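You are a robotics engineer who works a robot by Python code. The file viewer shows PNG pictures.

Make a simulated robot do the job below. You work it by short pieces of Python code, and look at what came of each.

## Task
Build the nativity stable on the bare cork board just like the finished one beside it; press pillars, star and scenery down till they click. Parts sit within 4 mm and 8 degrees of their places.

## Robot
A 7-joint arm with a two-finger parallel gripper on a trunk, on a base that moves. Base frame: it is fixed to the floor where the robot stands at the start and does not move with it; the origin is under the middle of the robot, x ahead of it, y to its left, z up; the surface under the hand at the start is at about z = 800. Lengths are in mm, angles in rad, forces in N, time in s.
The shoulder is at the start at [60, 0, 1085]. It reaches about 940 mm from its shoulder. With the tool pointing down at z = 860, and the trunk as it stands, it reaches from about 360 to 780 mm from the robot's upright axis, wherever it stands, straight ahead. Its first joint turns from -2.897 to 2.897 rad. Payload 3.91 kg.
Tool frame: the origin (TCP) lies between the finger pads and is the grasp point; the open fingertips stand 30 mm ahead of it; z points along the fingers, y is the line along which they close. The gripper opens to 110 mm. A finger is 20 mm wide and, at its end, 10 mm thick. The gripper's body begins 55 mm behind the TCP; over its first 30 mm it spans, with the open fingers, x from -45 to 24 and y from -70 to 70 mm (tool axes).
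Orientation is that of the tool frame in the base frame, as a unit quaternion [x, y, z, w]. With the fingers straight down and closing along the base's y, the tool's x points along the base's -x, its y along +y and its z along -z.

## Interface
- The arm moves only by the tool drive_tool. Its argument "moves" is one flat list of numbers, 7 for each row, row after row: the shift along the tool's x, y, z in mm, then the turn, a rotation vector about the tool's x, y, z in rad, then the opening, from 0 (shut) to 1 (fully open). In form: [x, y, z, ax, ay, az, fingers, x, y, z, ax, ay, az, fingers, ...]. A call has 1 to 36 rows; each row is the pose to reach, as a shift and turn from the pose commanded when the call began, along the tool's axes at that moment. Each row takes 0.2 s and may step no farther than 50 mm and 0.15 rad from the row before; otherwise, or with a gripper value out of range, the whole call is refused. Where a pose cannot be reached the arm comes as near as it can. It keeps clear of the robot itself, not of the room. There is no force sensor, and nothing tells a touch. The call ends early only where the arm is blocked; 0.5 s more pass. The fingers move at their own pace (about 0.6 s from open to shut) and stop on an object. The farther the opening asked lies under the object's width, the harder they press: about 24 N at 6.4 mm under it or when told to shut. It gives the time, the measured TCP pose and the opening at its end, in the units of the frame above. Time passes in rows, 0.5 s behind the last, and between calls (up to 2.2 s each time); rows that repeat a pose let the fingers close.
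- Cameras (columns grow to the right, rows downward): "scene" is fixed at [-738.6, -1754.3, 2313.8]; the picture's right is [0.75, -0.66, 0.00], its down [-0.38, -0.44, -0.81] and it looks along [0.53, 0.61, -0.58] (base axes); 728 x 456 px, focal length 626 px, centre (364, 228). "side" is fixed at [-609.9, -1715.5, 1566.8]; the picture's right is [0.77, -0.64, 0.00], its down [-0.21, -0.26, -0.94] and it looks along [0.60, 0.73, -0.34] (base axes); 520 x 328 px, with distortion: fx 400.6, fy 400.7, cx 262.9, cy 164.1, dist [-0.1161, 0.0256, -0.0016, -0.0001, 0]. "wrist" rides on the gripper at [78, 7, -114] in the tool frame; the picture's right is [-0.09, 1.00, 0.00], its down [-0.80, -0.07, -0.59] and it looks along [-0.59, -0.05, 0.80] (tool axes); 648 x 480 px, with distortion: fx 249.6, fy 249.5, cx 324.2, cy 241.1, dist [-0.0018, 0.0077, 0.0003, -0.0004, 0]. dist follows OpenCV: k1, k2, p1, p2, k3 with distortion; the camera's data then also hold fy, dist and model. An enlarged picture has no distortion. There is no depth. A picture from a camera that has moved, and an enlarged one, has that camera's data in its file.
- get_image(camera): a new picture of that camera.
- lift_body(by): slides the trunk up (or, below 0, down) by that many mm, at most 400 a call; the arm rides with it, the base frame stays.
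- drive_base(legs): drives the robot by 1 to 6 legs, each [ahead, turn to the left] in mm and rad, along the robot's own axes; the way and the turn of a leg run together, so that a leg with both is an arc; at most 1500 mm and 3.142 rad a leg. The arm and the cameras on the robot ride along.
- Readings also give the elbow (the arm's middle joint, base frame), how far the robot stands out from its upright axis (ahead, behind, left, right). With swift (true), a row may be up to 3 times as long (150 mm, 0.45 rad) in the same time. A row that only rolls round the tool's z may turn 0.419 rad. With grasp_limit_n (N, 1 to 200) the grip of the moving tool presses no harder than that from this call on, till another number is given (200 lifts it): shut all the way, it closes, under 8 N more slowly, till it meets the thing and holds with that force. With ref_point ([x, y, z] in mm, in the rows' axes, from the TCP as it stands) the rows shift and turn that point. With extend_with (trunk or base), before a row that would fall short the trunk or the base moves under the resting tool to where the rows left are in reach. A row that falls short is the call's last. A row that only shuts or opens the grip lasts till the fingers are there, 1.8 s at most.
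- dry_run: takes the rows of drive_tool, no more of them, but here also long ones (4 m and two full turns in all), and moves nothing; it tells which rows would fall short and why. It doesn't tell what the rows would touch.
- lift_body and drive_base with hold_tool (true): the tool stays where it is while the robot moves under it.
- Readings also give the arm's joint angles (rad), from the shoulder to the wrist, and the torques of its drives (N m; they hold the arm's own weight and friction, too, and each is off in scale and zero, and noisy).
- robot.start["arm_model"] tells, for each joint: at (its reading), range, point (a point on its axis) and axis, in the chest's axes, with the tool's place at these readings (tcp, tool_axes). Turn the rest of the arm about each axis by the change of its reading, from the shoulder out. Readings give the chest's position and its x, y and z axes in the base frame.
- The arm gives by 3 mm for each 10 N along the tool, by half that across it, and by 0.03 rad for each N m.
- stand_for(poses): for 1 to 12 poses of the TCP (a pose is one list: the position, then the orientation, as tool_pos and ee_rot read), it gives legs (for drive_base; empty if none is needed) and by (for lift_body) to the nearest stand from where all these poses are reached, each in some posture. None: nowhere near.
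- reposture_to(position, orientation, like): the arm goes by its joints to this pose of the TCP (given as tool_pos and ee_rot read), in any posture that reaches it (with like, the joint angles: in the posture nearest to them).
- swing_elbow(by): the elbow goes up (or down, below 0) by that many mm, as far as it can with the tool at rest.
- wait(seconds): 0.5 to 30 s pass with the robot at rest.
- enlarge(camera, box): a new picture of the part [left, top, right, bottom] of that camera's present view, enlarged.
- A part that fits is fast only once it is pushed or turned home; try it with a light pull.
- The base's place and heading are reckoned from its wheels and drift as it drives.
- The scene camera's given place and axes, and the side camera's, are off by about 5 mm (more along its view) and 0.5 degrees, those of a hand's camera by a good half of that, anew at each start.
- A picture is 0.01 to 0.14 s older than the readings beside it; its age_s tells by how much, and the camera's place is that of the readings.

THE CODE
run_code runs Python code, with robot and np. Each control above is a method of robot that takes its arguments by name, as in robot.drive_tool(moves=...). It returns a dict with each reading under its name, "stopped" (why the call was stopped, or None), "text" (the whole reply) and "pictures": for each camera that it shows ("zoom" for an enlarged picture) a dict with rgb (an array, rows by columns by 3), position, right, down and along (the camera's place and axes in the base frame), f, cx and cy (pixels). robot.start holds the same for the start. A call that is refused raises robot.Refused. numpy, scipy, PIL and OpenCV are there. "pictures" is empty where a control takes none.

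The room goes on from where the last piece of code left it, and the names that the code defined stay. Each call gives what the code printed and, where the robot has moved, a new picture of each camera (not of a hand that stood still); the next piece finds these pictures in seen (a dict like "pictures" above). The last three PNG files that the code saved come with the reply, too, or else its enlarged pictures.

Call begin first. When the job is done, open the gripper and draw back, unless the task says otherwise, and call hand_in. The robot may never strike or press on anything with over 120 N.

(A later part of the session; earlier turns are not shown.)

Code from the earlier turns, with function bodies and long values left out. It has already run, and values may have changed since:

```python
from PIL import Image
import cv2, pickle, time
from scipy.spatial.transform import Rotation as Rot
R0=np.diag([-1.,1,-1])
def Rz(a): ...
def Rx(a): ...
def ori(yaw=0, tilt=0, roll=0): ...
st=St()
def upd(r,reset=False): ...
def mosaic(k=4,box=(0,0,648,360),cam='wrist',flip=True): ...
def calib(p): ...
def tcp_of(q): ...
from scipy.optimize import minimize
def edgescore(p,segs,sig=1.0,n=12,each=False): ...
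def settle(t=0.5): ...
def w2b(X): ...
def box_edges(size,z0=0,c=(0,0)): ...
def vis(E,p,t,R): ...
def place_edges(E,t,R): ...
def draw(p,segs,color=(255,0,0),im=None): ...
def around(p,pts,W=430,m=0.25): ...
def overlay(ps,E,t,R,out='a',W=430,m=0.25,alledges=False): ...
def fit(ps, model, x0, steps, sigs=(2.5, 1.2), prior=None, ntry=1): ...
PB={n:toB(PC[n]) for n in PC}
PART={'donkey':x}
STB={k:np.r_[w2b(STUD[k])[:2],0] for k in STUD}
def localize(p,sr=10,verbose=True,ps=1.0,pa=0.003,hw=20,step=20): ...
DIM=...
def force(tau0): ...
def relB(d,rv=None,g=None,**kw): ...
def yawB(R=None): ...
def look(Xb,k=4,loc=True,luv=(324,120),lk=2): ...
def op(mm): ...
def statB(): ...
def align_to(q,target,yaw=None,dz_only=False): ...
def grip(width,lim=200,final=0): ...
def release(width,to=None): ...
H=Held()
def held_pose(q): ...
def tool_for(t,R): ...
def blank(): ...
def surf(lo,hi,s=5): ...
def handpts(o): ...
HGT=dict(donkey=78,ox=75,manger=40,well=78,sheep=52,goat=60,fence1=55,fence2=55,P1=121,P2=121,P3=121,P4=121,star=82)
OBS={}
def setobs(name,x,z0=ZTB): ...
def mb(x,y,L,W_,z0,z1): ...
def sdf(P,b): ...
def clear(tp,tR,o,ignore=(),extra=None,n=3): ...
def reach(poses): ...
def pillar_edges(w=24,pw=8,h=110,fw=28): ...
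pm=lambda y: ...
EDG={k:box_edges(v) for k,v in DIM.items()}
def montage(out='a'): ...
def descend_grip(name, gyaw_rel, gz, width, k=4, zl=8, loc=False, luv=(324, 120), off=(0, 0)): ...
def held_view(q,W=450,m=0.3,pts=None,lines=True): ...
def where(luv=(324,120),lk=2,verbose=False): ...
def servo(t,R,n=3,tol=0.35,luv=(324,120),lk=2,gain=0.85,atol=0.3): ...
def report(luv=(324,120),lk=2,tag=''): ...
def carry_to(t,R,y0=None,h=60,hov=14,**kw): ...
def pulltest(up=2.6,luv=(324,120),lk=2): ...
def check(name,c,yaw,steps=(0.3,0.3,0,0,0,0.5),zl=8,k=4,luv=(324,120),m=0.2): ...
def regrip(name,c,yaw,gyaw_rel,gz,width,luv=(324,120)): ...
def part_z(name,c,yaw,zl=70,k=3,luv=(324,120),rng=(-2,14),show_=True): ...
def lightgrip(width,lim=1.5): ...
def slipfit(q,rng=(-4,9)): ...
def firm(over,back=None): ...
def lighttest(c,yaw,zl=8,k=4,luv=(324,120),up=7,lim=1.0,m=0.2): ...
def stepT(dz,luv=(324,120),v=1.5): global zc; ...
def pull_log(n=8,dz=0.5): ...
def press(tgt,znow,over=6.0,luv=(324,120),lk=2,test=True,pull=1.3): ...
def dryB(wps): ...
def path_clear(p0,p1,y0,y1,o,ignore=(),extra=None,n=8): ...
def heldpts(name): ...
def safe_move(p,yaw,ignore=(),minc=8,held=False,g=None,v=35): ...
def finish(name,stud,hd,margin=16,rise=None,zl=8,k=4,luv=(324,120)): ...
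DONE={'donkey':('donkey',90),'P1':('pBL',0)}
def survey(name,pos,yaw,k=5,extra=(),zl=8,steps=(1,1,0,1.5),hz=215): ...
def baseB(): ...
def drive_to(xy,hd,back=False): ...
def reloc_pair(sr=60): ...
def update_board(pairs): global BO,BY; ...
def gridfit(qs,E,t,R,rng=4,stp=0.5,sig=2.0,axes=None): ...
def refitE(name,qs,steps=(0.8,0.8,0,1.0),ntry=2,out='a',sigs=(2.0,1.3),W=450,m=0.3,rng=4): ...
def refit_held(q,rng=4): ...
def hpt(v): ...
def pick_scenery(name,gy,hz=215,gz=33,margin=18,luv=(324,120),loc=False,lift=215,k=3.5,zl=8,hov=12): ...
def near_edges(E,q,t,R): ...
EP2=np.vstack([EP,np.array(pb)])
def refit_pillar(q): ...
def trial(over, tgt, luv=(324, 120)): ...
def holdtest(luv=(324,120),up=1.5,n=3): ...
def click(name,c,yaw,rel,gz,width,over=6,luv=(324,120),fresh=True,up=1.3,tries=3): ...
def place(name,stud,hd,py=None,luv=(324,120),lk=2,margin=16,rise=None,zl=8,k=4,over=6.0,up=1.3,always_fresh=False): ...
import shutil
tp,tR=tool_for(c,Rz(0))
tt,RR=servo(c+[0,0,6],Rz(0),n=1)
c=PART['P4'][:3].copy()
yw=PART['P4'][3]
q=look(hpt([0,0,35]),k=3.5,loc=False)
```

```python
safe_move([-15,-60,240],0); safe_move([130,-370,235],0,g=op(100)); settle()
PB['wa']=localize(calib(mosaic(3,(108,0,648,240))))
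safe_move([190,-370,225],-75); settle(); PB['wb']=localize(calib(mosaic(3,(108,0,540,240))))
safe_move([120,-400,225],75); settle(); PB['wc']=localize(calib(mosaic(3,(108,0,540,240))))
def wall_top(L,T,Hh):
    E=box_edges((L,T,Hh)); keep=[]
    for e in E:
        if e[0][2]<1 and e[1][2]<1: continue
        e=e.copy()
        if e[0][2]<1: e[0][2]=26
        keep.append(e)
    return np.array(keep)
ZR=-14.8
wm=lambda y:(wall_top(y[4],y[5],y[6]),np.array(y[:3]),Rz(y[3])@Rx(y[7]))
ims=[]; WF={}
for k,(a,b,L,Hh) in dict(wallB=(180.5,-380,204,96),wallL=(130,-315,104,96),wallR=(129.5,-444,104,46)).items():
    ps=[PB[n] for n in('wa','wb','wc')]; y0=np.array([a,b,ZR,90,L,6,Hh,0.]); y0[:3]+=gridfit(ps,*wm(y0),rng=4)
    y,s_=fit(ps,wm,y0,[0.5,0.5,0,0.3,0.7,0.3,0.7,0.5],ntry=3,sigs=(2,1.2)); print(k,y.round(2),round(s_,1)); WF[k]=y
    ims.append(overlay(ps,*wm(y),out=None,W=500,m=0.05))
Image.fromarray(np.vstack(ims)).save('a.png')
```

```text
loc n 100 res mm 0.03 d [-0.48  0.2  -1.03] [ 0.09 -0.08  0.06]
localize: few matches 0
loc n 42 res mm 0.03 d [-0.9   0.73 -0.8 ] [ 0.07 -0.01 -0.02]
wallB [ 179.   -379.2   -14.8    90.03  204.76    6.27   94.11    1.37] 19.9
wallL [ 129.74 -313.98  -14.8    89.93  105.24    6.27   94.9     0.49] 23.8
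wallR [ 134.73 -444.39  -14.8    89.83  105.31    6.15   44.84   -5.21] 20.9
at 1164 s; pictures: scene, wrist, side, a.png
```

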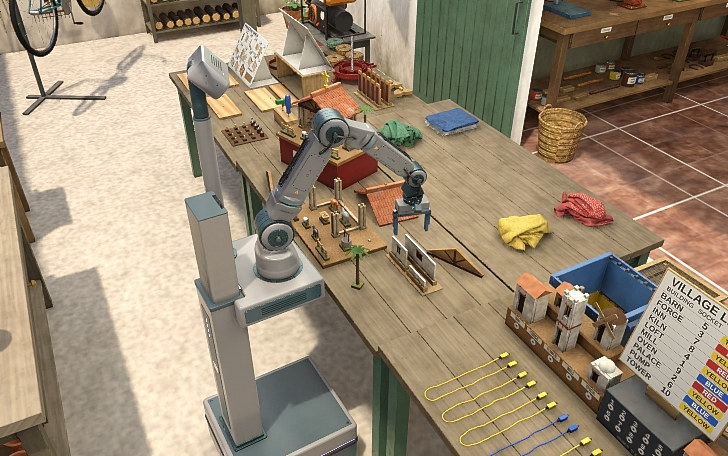

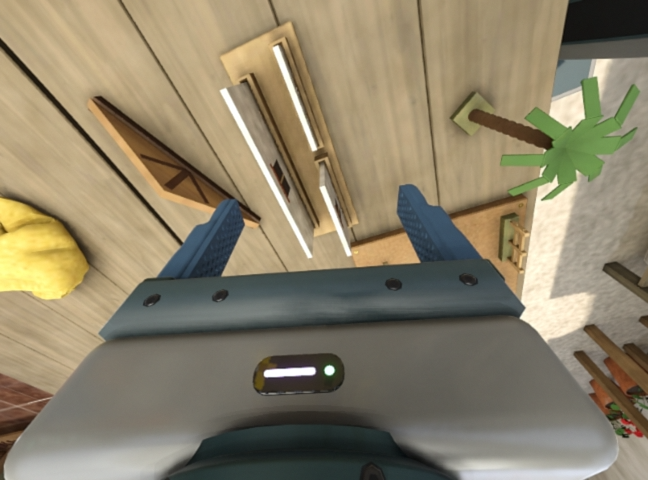

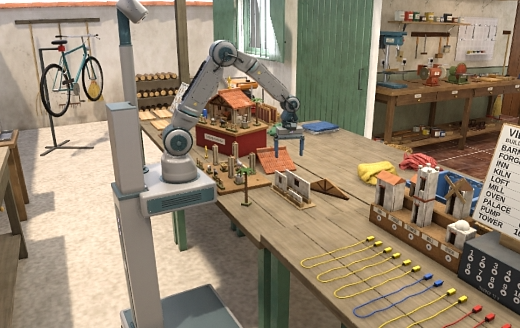

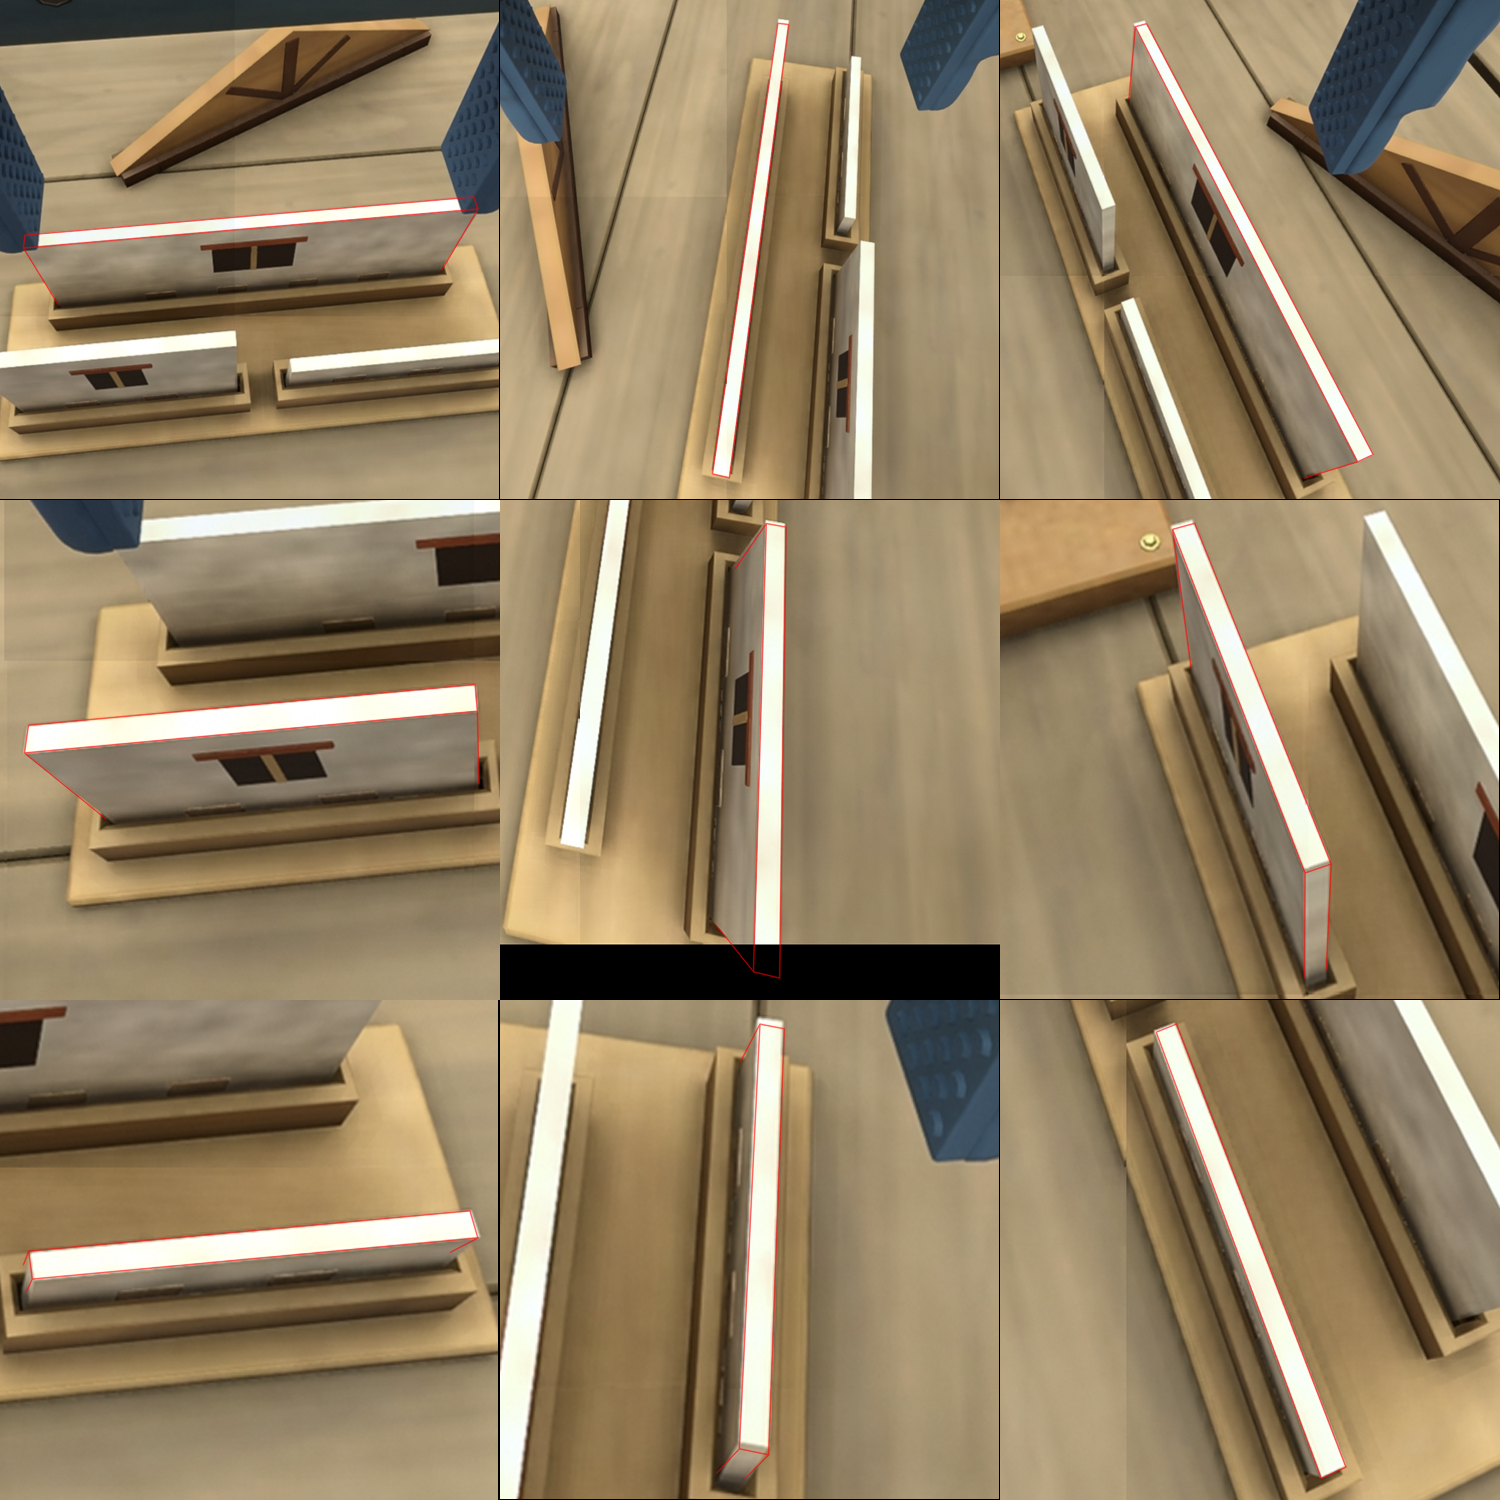

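```python
def planeview(p,O,eu,ev,size,res):
    O=np.array(O,float); eu=np.array(eu,float); ev=np.array(ev,float); nu,nv=int(size[0]/res),int(size[1]/res)
    O0=O-eu*(nu//2)*res-ev*(nv//2)*res
    K=np.array([[p['f'],0,p['cx']],[0,p['f'],p['cy']],[0,0,1]]); Hh=K@np.array([p['right'],p['down'],p['along']])@np.stack([eu*res,ev*res,O0-p['position']],1)
    return cv2.warpPerspective(p['rgb'],Hh,(nu,nv),flags=cv2.INTER_CUBIC|cv2.WARP_INVERSE_MAP)
safe_move([60,-200,240],20); safe_move([30,-70,175],0,v=20); settle()
qp=look(STB['pFR']+[0,0,110],k=6)
a=planeview(qp,STB['pFR']+[0,0,110],[0,-1,0],[-1,0,0],(32,32),0.05)
for i in range(0,641,20): a[:6,min(i,639)]=(0,255,255); a[min(i,639),:6]=(0,255,255)
b=planeview(PB['wa'],[126.8,-314,32],[0,-1,0],[0,0,-1],(128,128),0.2)
Image.fromarray(np.hstack([a,b])).save('a.png')
```

```text
loc n 251 res mm 0.03 d [-0.46 -0.26 -0.42] [ 0.06 -0.02 -0.08]
at 1169 s; pictures: scene, wrist, side, a.png
```

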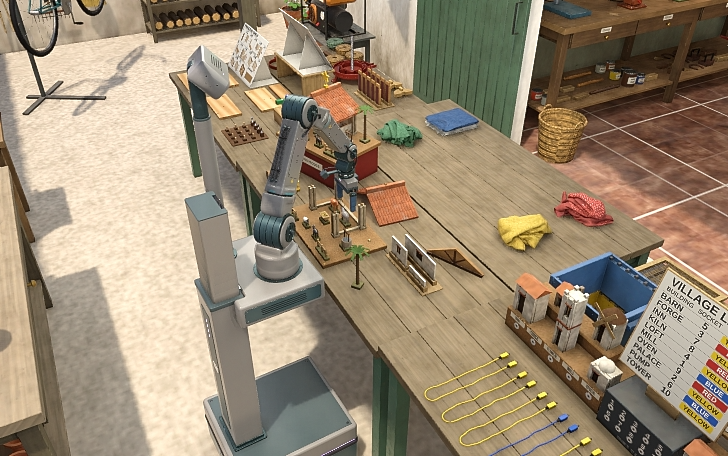

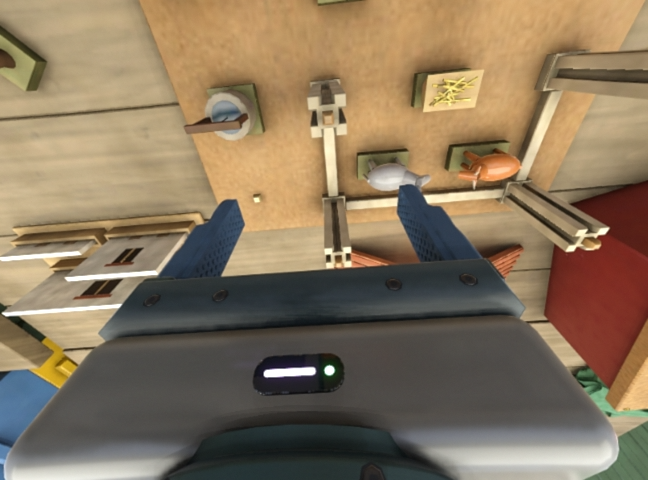

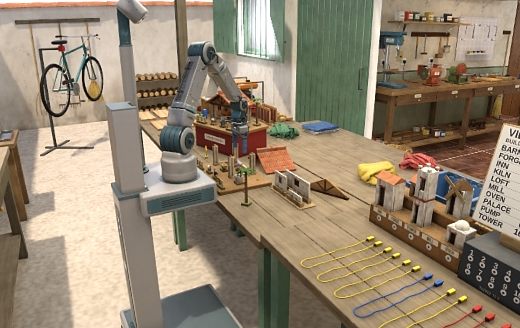

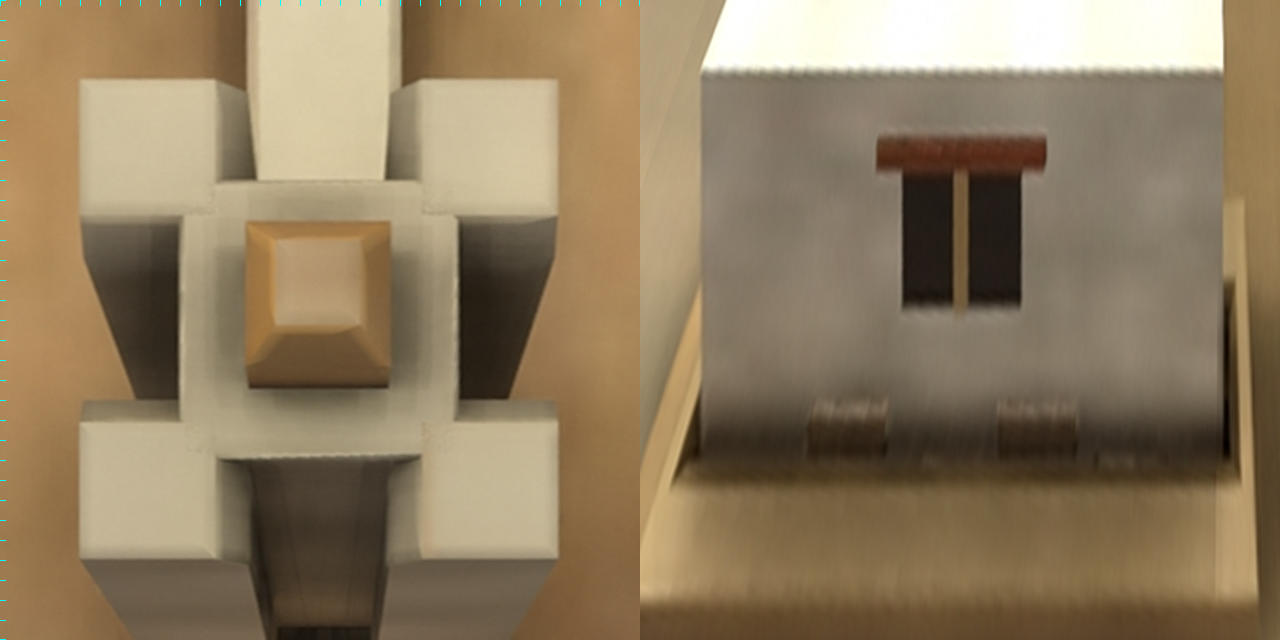

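```python
DIM.update(wallL=(104.5,6,96),wallB=(204.5,6,96),wallR=(104.5,6,46)); HGT.update(wallL=96,wallB=96,wallR=46)
PART['wallL']=np.array([129.8,-314,ZR,90,0,0,0.]); PART['wallB']=np.array([181,-379.2,ZR,90,0,0,0.]); PART['wallR']=np.array([130.5,-444.4,ZR,90,0,0,0.])
for k in('wallL','wallB','wallR'): EDG[k]=wall_top(*DIM[k])
def pick_wall(name,depth,off,gy=90,op0=26):
    x=PART[name]; Hh=DIM[name][2]; gz=Hh-depth+30; tgt=lambda x:np.array([x[0],x[1],ZR+gz])+Rz(x[3])@[off,0,0]
    t=tgt(x); print('clear',clear(t,ori(gy),op0,(name,'table')))
    safe_move([t[0],t[1],225],gy,g=op(op0)); safe_move([t[0],t[1],ZR+Hh+42],gy,ignore=(name,),v=20)
    for it,dz in enumerate((2.5,0)):
        settle(); q=look(np.array([x[0],x[1],ZR+Hh])+Rz(x[3])@[(off-DIM[name][0]/2)/2,0,0],k=2.2,loc=False)
        x=refitE(name,[q],steps=(0.5,0.5,0,0),out=None,rng=3,m=0.05); d,dy=align_to(q,tgt(x),x[3]+gy-90); print('align',d.round(1),round(dy,2)); assert np.hypot(*d[:2])<6
        relB([d[0],d[1],0],[0,0,dy],v=5); relB([0,0,d[2]+dz],v=8)
    PART[name]=x; grip(6); settle()
    q=look(np.array([x[0],x[1],ZR+Hh])+Rz(x[3])@[(off-DIM[name][0]/2)/2,0,0],k=2.2,loc=False); tp,tR=tcp_of(q)
    H.name=name; H.E=box_edges(DIM[name]); H.w=6; H.R=tR.T@Rz(yawB(tR)); H.t=tR.T@(x[:3]-tp); H.t[1]=0; print('in tool',H.t)
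    st.ims=st.ims[-1:]+[held_view(q,450,0.05)]; montage(); del OBS[name]; st.yaw=yawB()
safe_move([30,-70,240],0); safe_move([130,-250,240],60)
pick_wall('wallL',30,0)
```

```text
clear [('wallB', 18.7), ('rack', 47.0), ('wallR', 71.1)]
wallL fit [ 131.26 -314.4   -14.8    90.  ] moved [ 1.46 -0.4   0.    0.  ] score 8.8
align [ -0.8   0.9 -41.4] -0.13
wallL fit [ 131.12 -314.43  -14.8    90.  ] moved [ 1.32 -0.43  0.    0.  ] score 9.1
align [ 1.4 -1.4 -3.4] -0.15
grip: opening 5.6
in tool [-0.906  0.    95.189]
at 1192 s; pictures: scene, wrist, side, a.png
```

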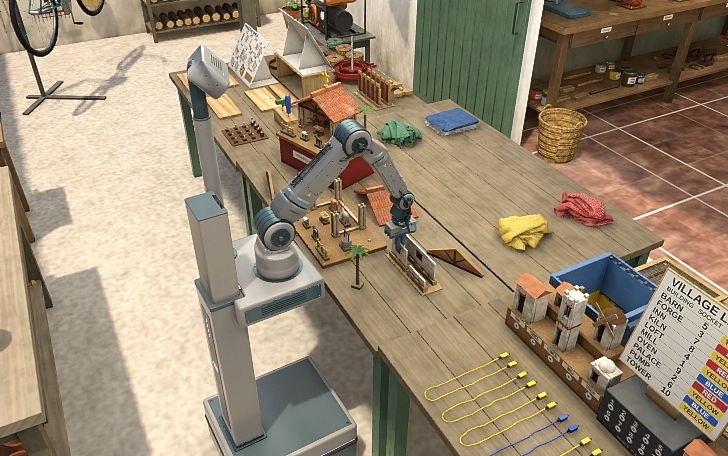

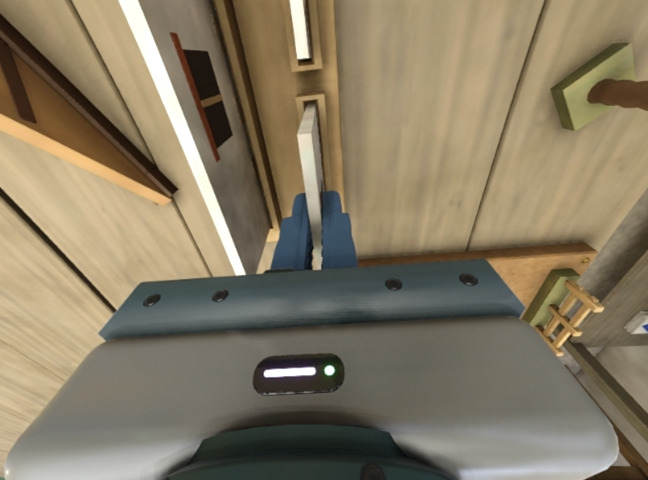

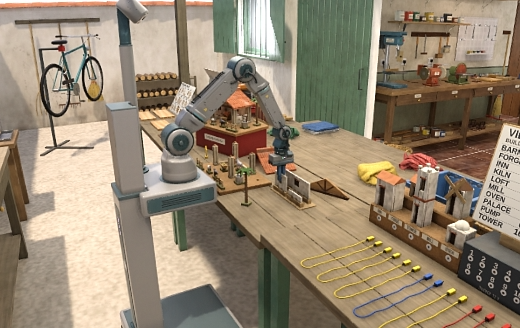

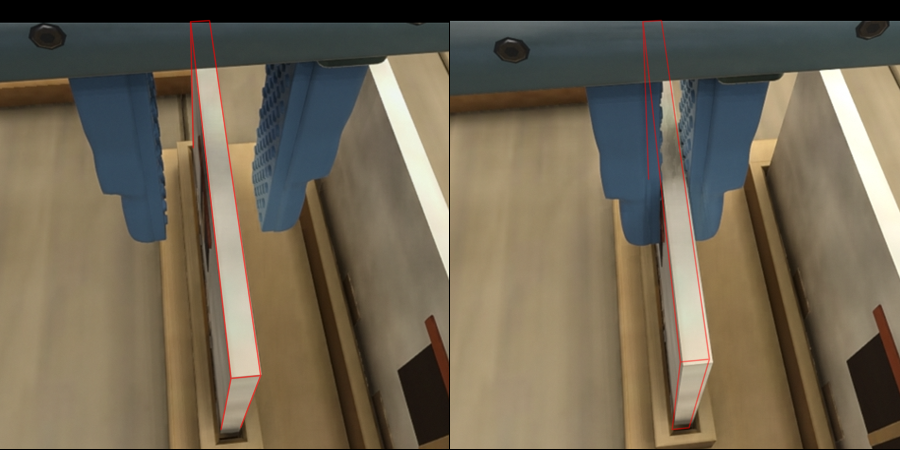

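```python
relB([0,0,12],v=3); relB([0,0,20],v=6); relB([0,0,60],v=15); settle()
qa=look(hpt([35,0,30]),k=3,loc=False); qb=look(hpt([52,0,50]),k=6,loc=False)
L_=DIM['wallL'][0]
endpts=[[-L_/2,b,z] for b in(-3,3) for z in(0,96)]
st.ims=[held_view(qa,700,0.02),held_view(qb,700,0.15,endpts)]; montage()
```

```text
at 1196 s; pictures: scene, wrist, side, a.png
```

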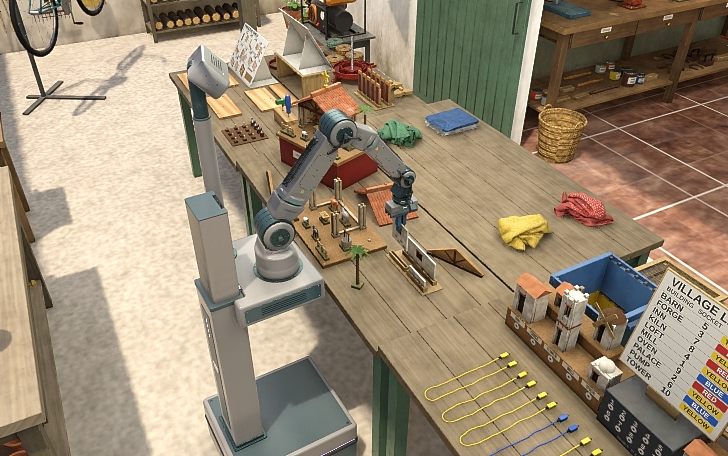

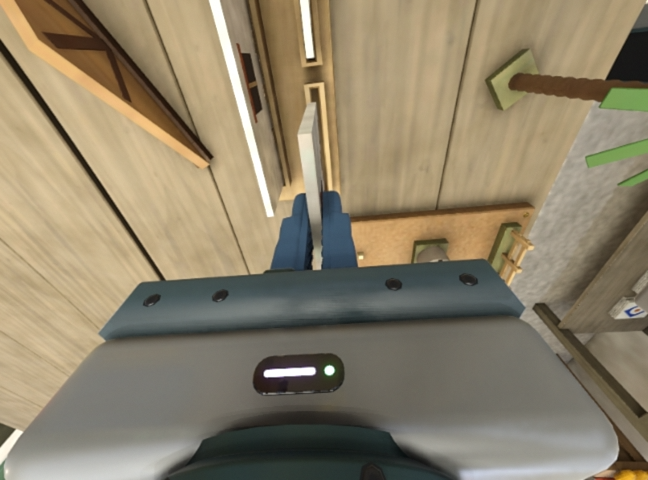

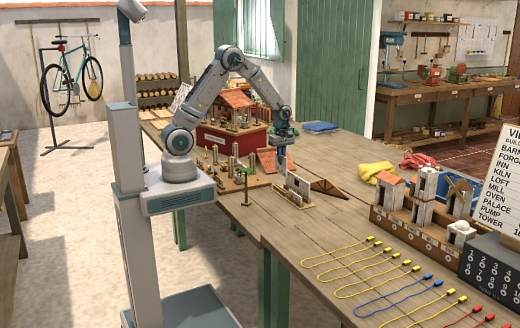

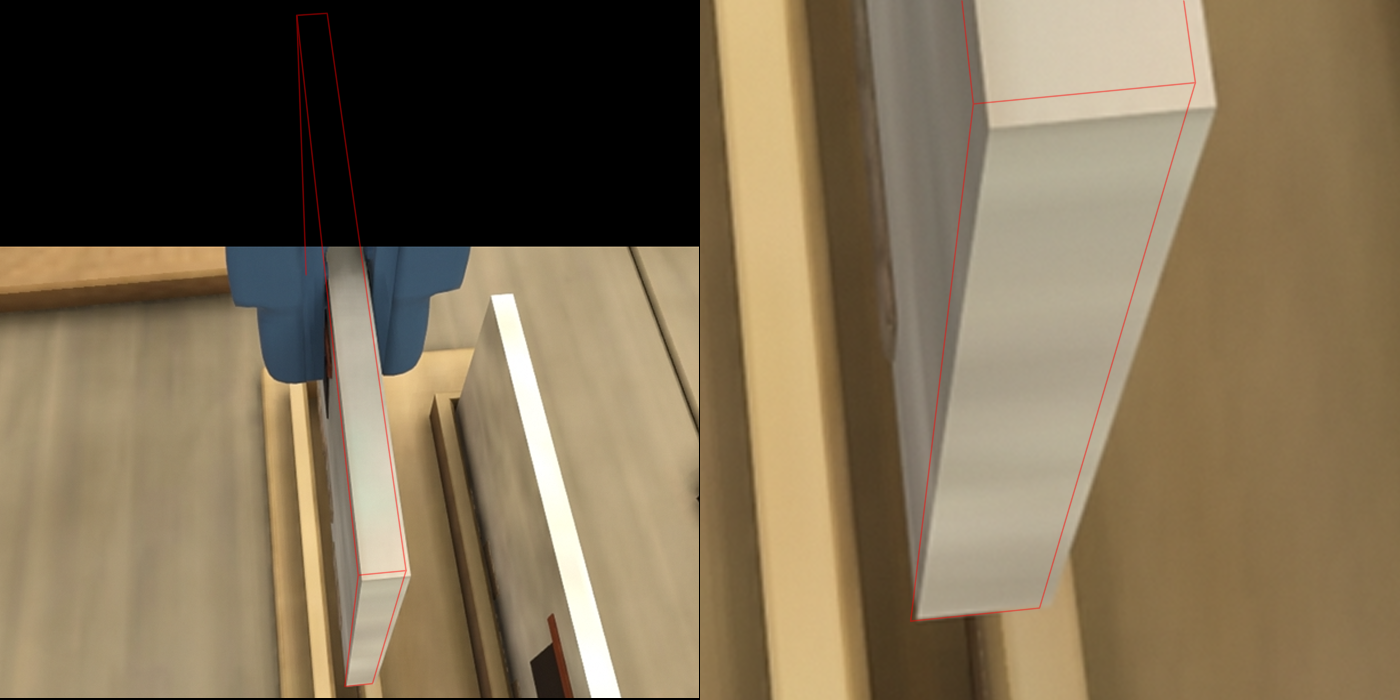

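```python
DIM.update(wallL=(104.5,6.1,95),wallB=(204.5,6.1,95),wallR=(104.5,6.1,45))
def wall_near(name,xmin):
    L,T,Hh=DIM[name]; E=[]; n_=[[-1,0,0],[0,0,1]]
    for b in(-T/2,T/2):
        E.append([[-L/2,b,0],[-L/2,b,Hh]]+n_); E.append([[-L/2,b,Hh],[xmin,b,Hh]]+n_)
    for z in(0,Hh): E.append([[-L/2,-T/2,z],[-L/2,T/2,z]]+n_)
    return np.array(E,float)
def refit_wall(name,qs,off=0):
    E=wall_near(name,off-14); t0,R0_=held_pose(qs[0]); L,T,Hh=DIM[name]
    model=lambda x:(E,t0+R0_@x[:3],R0_@Rot.from_rotvec(np.radians(x[3:6])).as_matrix())
    def cost(y,sig):
        x=np.array([y[0],y[1],0,y[2],y[3],y[4]]); sg=place_edges(*model(x))
        return -sum(edgescore(q,sg,sig,16) for q in qs)+0.3*(y[2]**2+y[4]**2)
    best=None; rng=np.random.default_rng(1)
    for i in range(6):
        y=rng.normal(size=5)*[0.7,0.3,0.1,0.3,0.1]*(i>0)
        for sig in(4,1.5):
            r=minimize(cost,y,args=(sig,),method='Nelder-Mead',options=dict(initial_simplex=y+np.vstack([np.zeros(5),np.diag([0.4,0.3,0.2,0.2,0.2])*sig/4]),xatol=0.005,fatol=1e-4)); y=r.x
        if best is None or r.fun<best.fun: best=r
    y=best.x; _,t,R=model(np.array([y[0],y[1],0,y[2],y[3],y[4]])); tp,tR=tcp_of(qs[0]); H.t=tR.T@(t-tp); H.R=tR.T@R; H.E=box_edges(DIM[name])
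    print('wall refit',y.round(2),'score %.2f'%-best.fun,'in tool',H.t.round(2),np.degrees(Rot.from_matrix(H.R@R0.T).as_rotvec()).round(2))
    st.ims=[held_view(qs[0],600,0.1,[[-L/2,0,0],[off,0,Hh]]),held_view(qs[1],600,0.15,[[-L/2,b,z] for b in(-3,3) for z in(0,Hh)])]
refit_wall('wallL',[qa,qb]); montage()
```

```text
wall refit [ 0.   -0.43  0.09 -0.23 -0.06] score 12.65 in tool [-0.91 -0.43 95.19] [ 0.   -0.12  0.06]
at 1196 s; pictures: a.png
```

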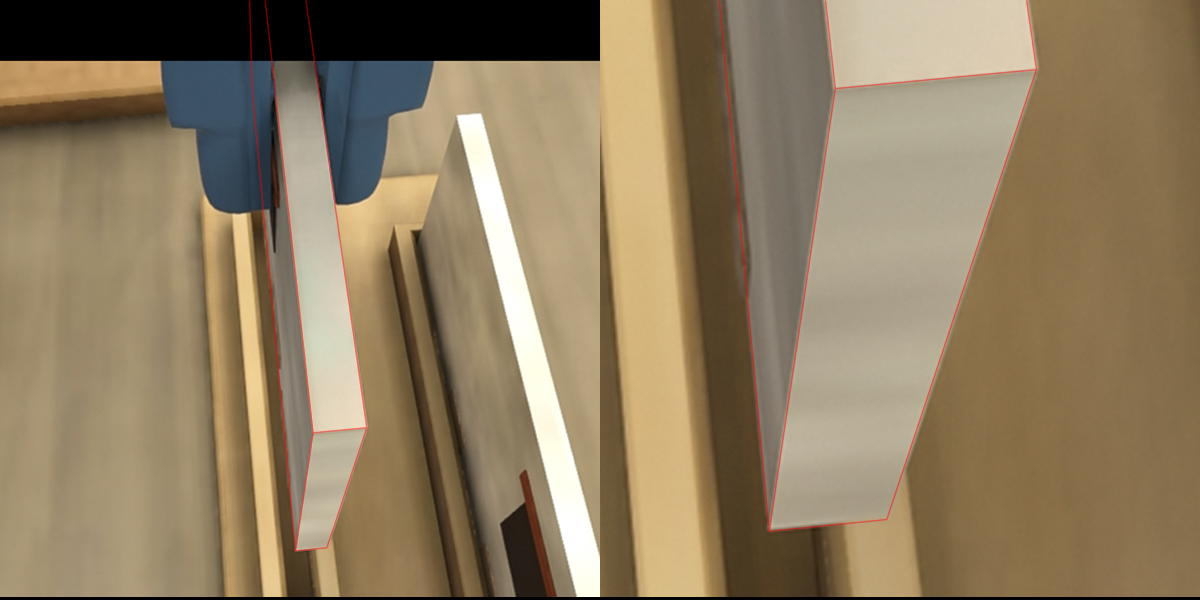

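```python
def trunk(dz):
    r=robot.lift_body(by=float(dz)); cp=st.cp+[0,0,dz]; upd(r); st.cp=cp
    if r['stopped']: print('TRUNK STOPPED',r['stopped'])
def heldpts(name):
    L,W_,_=DIM[name]; return surf([-L/2,-W_/2,0],[L/2,W_/2,HGT[name]])@H.R.T+H.t
trunk(st.r['trunk travel left (down, up)'][1]-1); print(st.r['trunk travel left (down, up)']); statB()
WT=dict(wallL=((STB['pFL']+STB['pBL'])/2+[0,0,12],0),wallR=((STB['pFR']+STB['pBR'])/2+[0,0,12],0),wallB=((STB['pBR']+STB['pBL'])/2+[0,0,12],90))
tgt,hd=WT['wallL']; print(tgt)
p0=w2b(st.cp); safe_move([p0[0],p0[1],260],st.yaw,held=True,ignore=('wallL',))
safe_move([tgt[0]-1,tgt[1],260],0,held=True)
tt,RR=servo(tgt+[0,0,143],Rz(hd),n=2,tol=0.3,atol=0.15)
for i in range(2): trunk(-15); report(); statB()
blank()
```

```text
[-609.0, 1.0]
TCP_b [ 131.6 -315.5  202. ] cmd [ 130.5 -314.5  203.9] rot err [ 0.16 -0.02 -0.08] open 5.9 q [ 0.08  0.54  0.06  1.91 -0.05  0.7  -1.52]
[ 44.887 159.98   12.   ]
  n 178 error [-0.28  0.44 -6.34] [ 0.17  0.13 -0.11]
  n 174 error [-0.33  0.13 -0.44] [0.14 0.12 0.37]
  n 173 error [-0.36 -0.05  0.3 ] [-0.04 -0.34 -0.12]
 part [ 44.8  160.29 140.12] rpy [0.07 0.35 0.13] open 5.9 n 160
TCP_b [ 45.7 161.7 235.6] cmd [ 43.7 160.1 238.3] rot err [-0.18  0.17  0.  ] open 5.9 q [-0.94  0.79 -0.18  1.28  0.15  1.09  0.78]
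 part [ 45.14 160.22 124.83] rpy [0.05 0.39 0.12] open 5.9 n 147
TCP_b [ 44.6 160.8 219.8] cmd [ 43.7 160.1 223.3] rot err [-0.18  0.17  0.  ] open 5.9 q [-0.94  0.8  -0.18  1.28  0.15  1.08  0.78]
at 1207 s; pictures: scene, wrist, side, a.png
```

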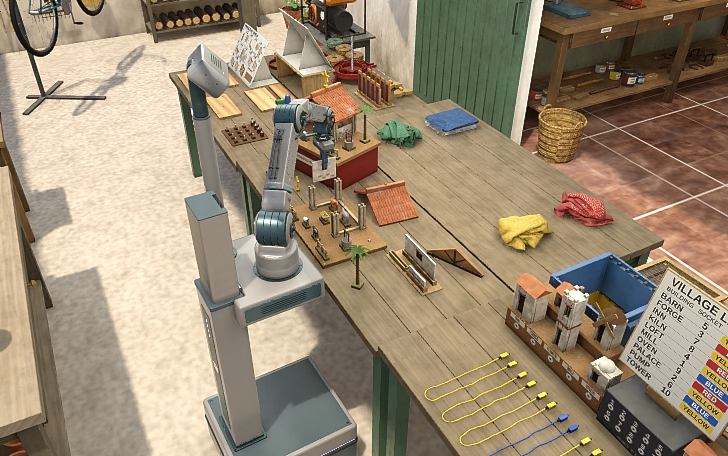

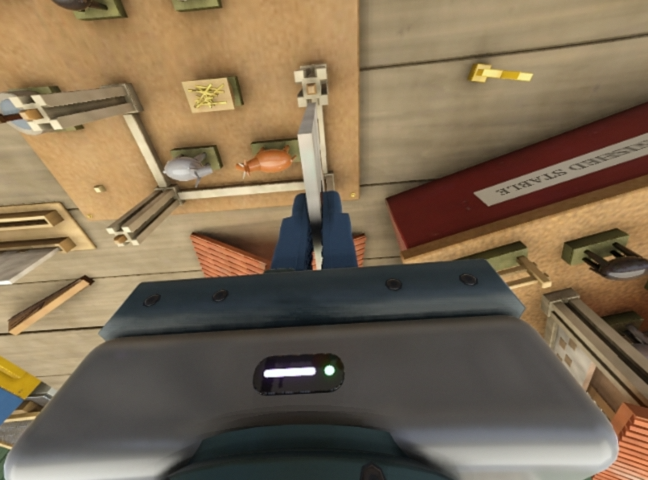

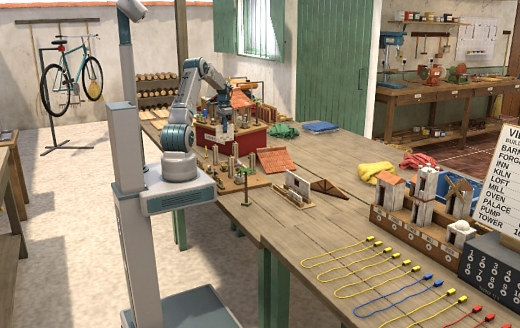

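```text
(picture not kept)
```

```python
def corner_err(tt,RR,t,R,pts):
    e=(pts@R.T+t)-(pts@RR.T+tt); return np.abs(e[:,:2]).max()
def fine(t,R,pts,n=10,tol=0.3,luv=(324,120),gain=0.6,ztol=1.5):
    for i in range(n+1):
        settle(); l=where(luv); tt,RR=held_pose(l); e=np.array(t)-tt; er=np.degrees(Rot.from_matrix(R@RR.T).as_rotvec()); ce=corner_err(tt,RR,t,R,pts)
        print('  n',l['loc'],'error',e.round(2),er.round(2),'corner %.2f'%ce)
        if (ce<tol and abs(e[2])<ztol) or i==n: break
        tp,tR=tcp_of(l); tp2,tR2=tool_for(t,R); d=tp2-tp; g_=gain if np.abs(d[:2]).max()<1.5 else 0.9
        dz=d[2]*0.9 if abs(d[2])>ztol*0.8 else 0
        relB([d[0]*g_,d[1]*g_,dz],er*gain*(np.abs(er)>0.07),v=5)
    return tt,RR,ce
def corners(name):
    L,T,Hh=DIM[name]; return np.array([[a*L/2,0,z] for a in(-1,1) for z in(0,Hh)])
trunk(-9); tt,RR,ce=fine(np.r_[tgt[:2],115.5],Rz(hd),corners('wallL'))
def groove_view(stud,out='a'):
    c=STB[stud]; q=look(c+[0,0,110],k=6); t,R=held_pose(q)
    cq=around(q,[c+[a,b,110] for a in(-13,13) for b in(-13,13)],700,0.25)
    im=draw(cq,place_edges(EP2,c,Rz(0))[12:][vis(EP2,q,c,Rz(0))[12:]],(0,255,0)); im=draw(cq,place_edges(H.E,t,R),(255,0,0),im)
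    st.ims.append(cv2.addWeighted(im,0.45,cq['rgb'],0.55,0)); return q
q=groove_view('pFL'); montage()
```

```text
n 141 error [ 0.05 -0.17 -0.42] [-0.04 -0.38 -0.13] corner 0.58
  n 142 error [ 0.03 -0.1  -0.45] [-0.05 -0.39 -0.12] corner 0.61
  n 137 error [-0.61 -0.55 -0.25] [-0.27  0.39 -0.13] corner 0.67
  n 132 error [-0.32 -0.08  0.3 ] [-0.21  0.34 -0.14] corner 0.39
  n 139 error [-0.21  0.13 -0.3 ] [0.28 0.02 0.37] corner 0.67
  n 142 error [ 0.7   0.3  -0.66] [ 0.05 -0.38 -0.13] corner 0.70
  n 140 error [ 0.03  0.41 -0.53] [-0.05 -0.07 -0.11] corner 0.59
  n 141 error [-0.02 -0.11  0.09] [-0.09 -0.06 -0.12] corner 0.22
loc n 136 res mm 0.06 d [-0.79  0.2  -0.15] [-0.07  0.04 -0.14]
at 1215 s; pictures: scene, wrist, side, a.png
```

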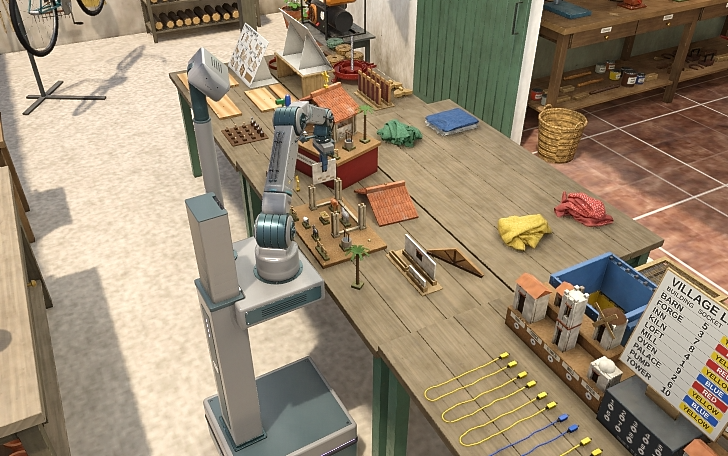

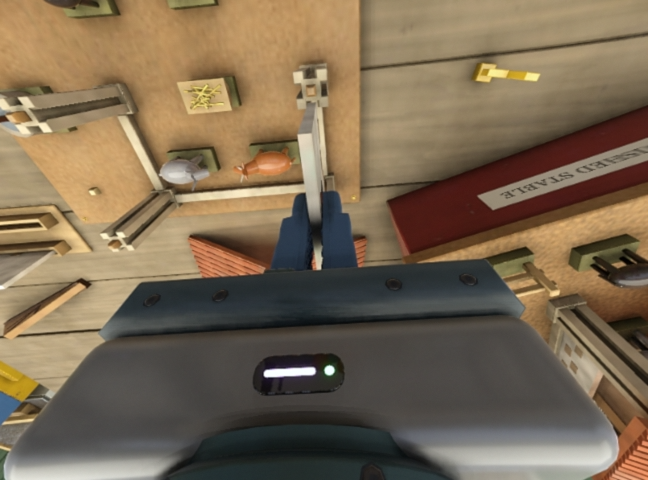

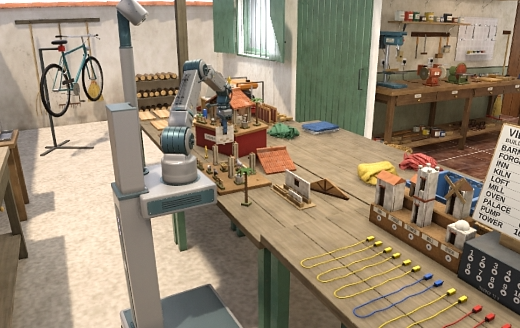

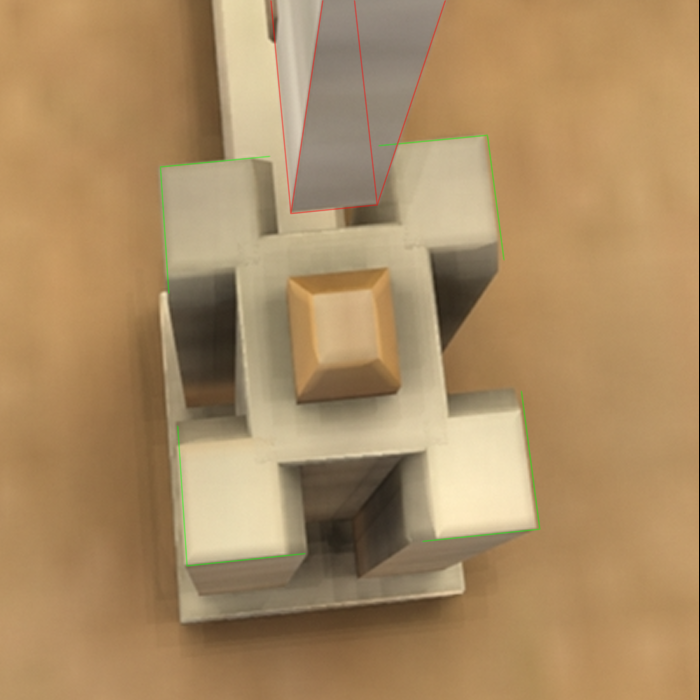

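```python
def slide(tgt,steps,luv=(324,120),tol=1.0):
    t,R=held_pose(where(luv)); tau=st.tau.copy()
    for dz in steps:
        dz=max(dz,tgt[2]+1.0-t[2]); z0=t[2]
        trunk(dz); t,R=report(luv); print('    lag %.2f'%(t[2]-z0-dz),'F',force(tau).round(1))
        if t[2]-z0-dz>tol or np.abs(t-tgt)[:2].max()>1.3: print('BLOCKED?'); return False,t
        if t[2]<tgt[2]+1.8: break
    return True,t
ok,t=slide(tgt,[-7.5,-5,-15]); q=groove_view('pFL'); montage(); print(ok)
```

```text
part [ 44.47 160.14 108.07] rpy [ 0.09 -0.02  0.12] open 5.9 n 136
    lag 0.12 F [-0.2 -0.2  0.2]
 part [ 44.6  160.56 103.1 ] rpy [ 0.04 -0.01  0.11] open 5.9 n 133
    lag 0.03 F [ 0.1 -0.1  0.1]
 part [ 44.96 159.82  88.54] rpy [ 0.09 -0.1   0.11] open 5.9 n 118
    lag 0.44 F [-0.2 -0.5  0.7]
loc n 115 res mm 0.06 d [ 0.06 -0.1  -0.6 ] [-0.12 -0.04 -0.17]
True
at 1219 s; pictures: scene, wrist, side, a.png
```

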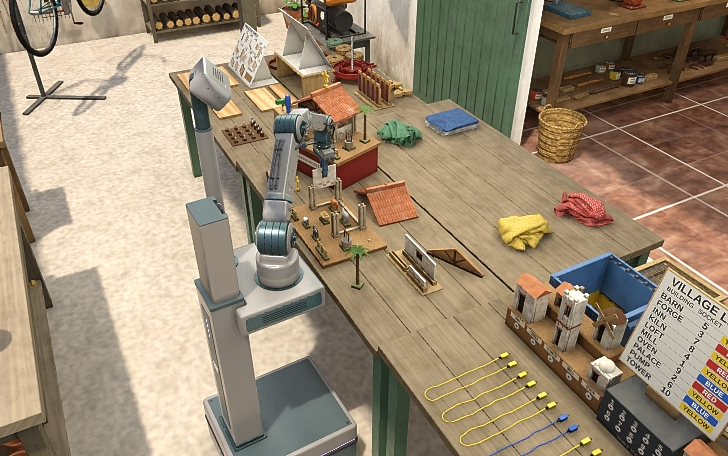

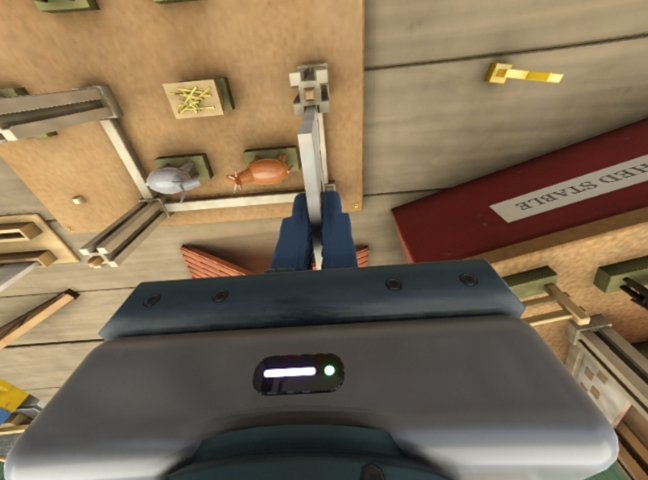

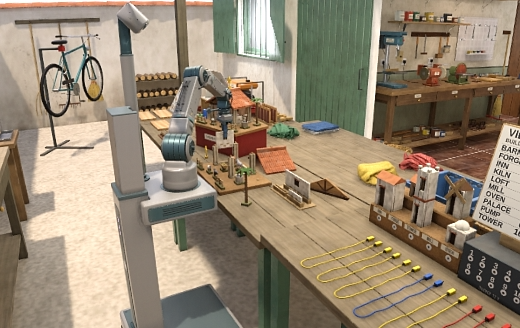

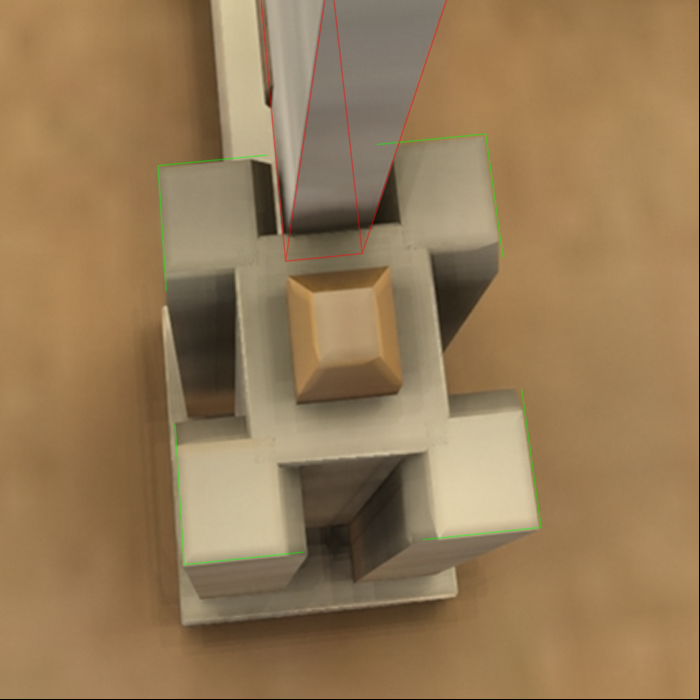

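```python
ok,t=slide(tgt,[-20,-20,-20,-20])
def wall_done(name,t):
    tgt,hd=WT[name]; tau=st.tau.copy()
    trunk(tgt[2]-t[2]-1.2); t,R=report(); print('touch F',force(tau).round(1))
    release(6,18); trunk(15); trunk(st.r['trunk travel left (down, up)'][1]-1)
    OBS[name]=[(tgt[0],tgt[1],hd,DIM[name][0],6,12,12+HGT[name])]; upd(st.r); settle()
    E=wall_top(*DIM[name]); q=look(tgt+[0,0,HGT[name]],k=2.2)
    model=lambda x:(E,tgt+x[:3],Rz(hd)); x,s_=fit([q],model,np.zeros(3),[0.3,0.3,0.5],sigs=(2,1.2)); print(name,'off by',x.round(2))
    st.ims.append(overlay([q],*model(np.zeros(3)),out=None,W=700,m=0.25)); montage(); DONE[name]=(tgt,hd); st.yaw=yawB()
if ok: wall_done('wallL',t)
```

```text
part [ 45.09 159.93  68.26] rpy [ 0.02 -0.02  0.11] open 5.9 n 102
    lag -0.29 F [-0.5 -0.5 -0. ]
 part [ 45.13 159.66  48.19] rpy [ 0.11 -0.01  0.1 ] open 5.9 n 95
    lag -0.07 F [ 1.2  0.9 -0.6]
 part [ 45.07 160.21  28.29] rpy [ 0.08 -0.04  0.12] open 5.9 n 86
    lag 0.10 F [-0.1 -0.1 -0.3]
 part [ 45.09 159.61  13.07] rpy [0.13 0.02 0.09] open 5.9 n 80
    lag 0.07 F [ 0.4  0.3 -0.8]
 part [ 45.11 159.92  10.41] rpy [ 0.12 -0.03  0.12] open 5.9 n 75
touch F [-0.4 -0.1  0.3]
released: opening 18.1
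loc n 174 res mm 0.05 d [ 0.6   0.81 -0.33] [-0.    0.05  0.01]
wallL off by [ 15.42  -1.16 -30.3 ]
at 1236 s; pictures: scene, wrist, side, a.png
```

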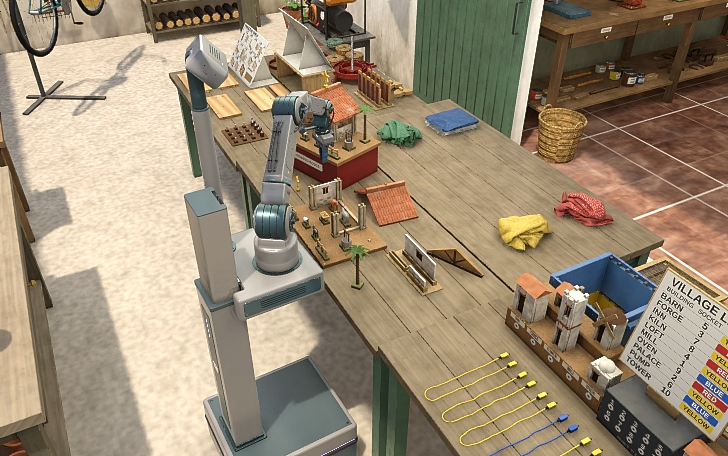

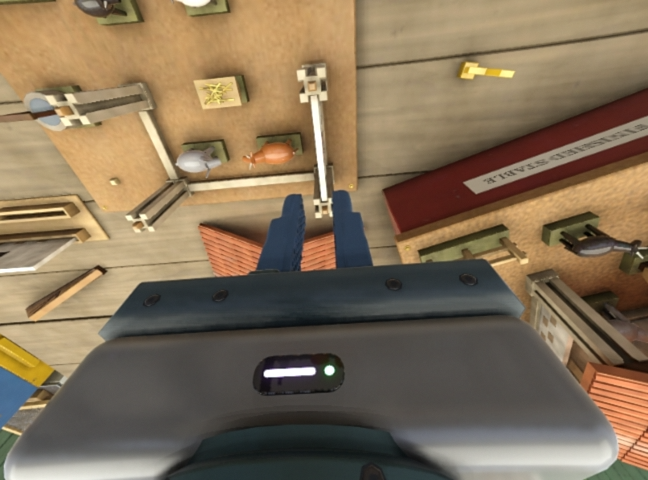

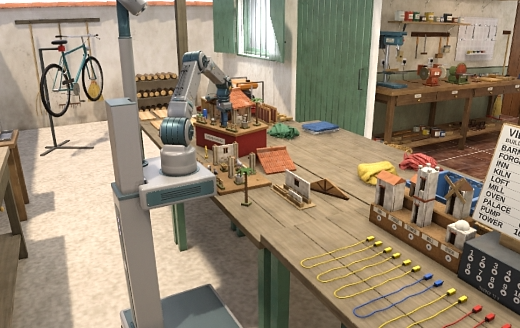

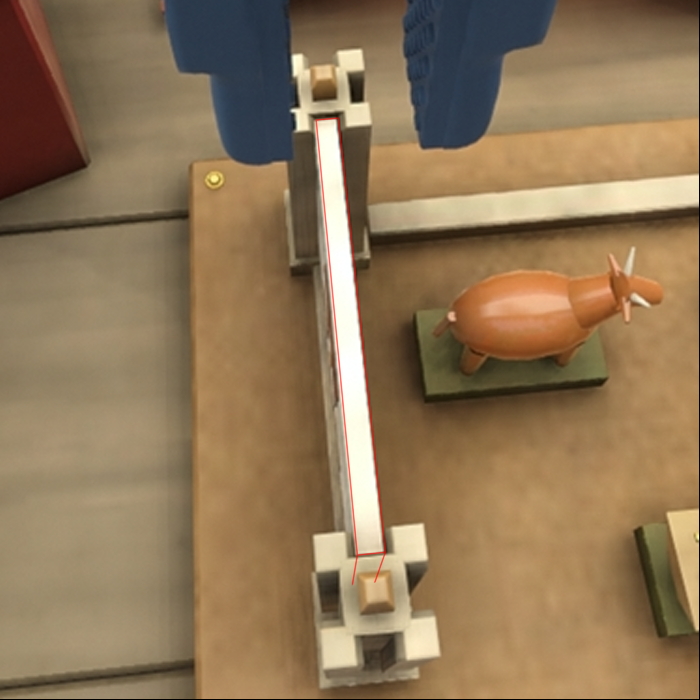

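```python
for k in('wallL','wallB','wallR'): EDG[k]=wall_top(*DIM[k])
safe_move([45,160,250],0); safe_move([150,-250,250],60)
pick_wall('wallB',38,-37); shutil.copy('a.png','b.png')
relB([0,0,12],v=3); relB([0,0,20],v=6); relB([0,0,60],v=15); settle()
qa=look(hpt([42,0,25]),k=2.6,loc=False); qb=look(hpt([65,0,40]),k=6,loc=False)
refit_wall('wallB',[qa,qb],off=-37); montage()
```

```text
clear [('wallR', 27.9), ('rack', 38.0), ('gableR', 83.8)]
wallB fit [ 180.96 -379.54  -14.8    90.  ] moved [-0.04 -0.34  0.    0.  ] score 7.1
align [ -1.2  -1.  -47.9] 0.08
wallB fit [ 181.31 -380.31  -14.8    90.  ] moved [ 0.31 -1.11  0.    0.  ] score 6.0
align [ 0.9  0.6 -1.6] 0.06
grip: opening 5.7
in tool [-36.143   0.     87.25 ]
wall refit [ 0.4  -0.4   0.13 -0.12 -0.06] score 12.36 in tool [-36.55  -0.4   87.25] [-0.06  0.1   0.06]
at 1254 s; pictures: scene, wrist, side, b.png, a.png
```

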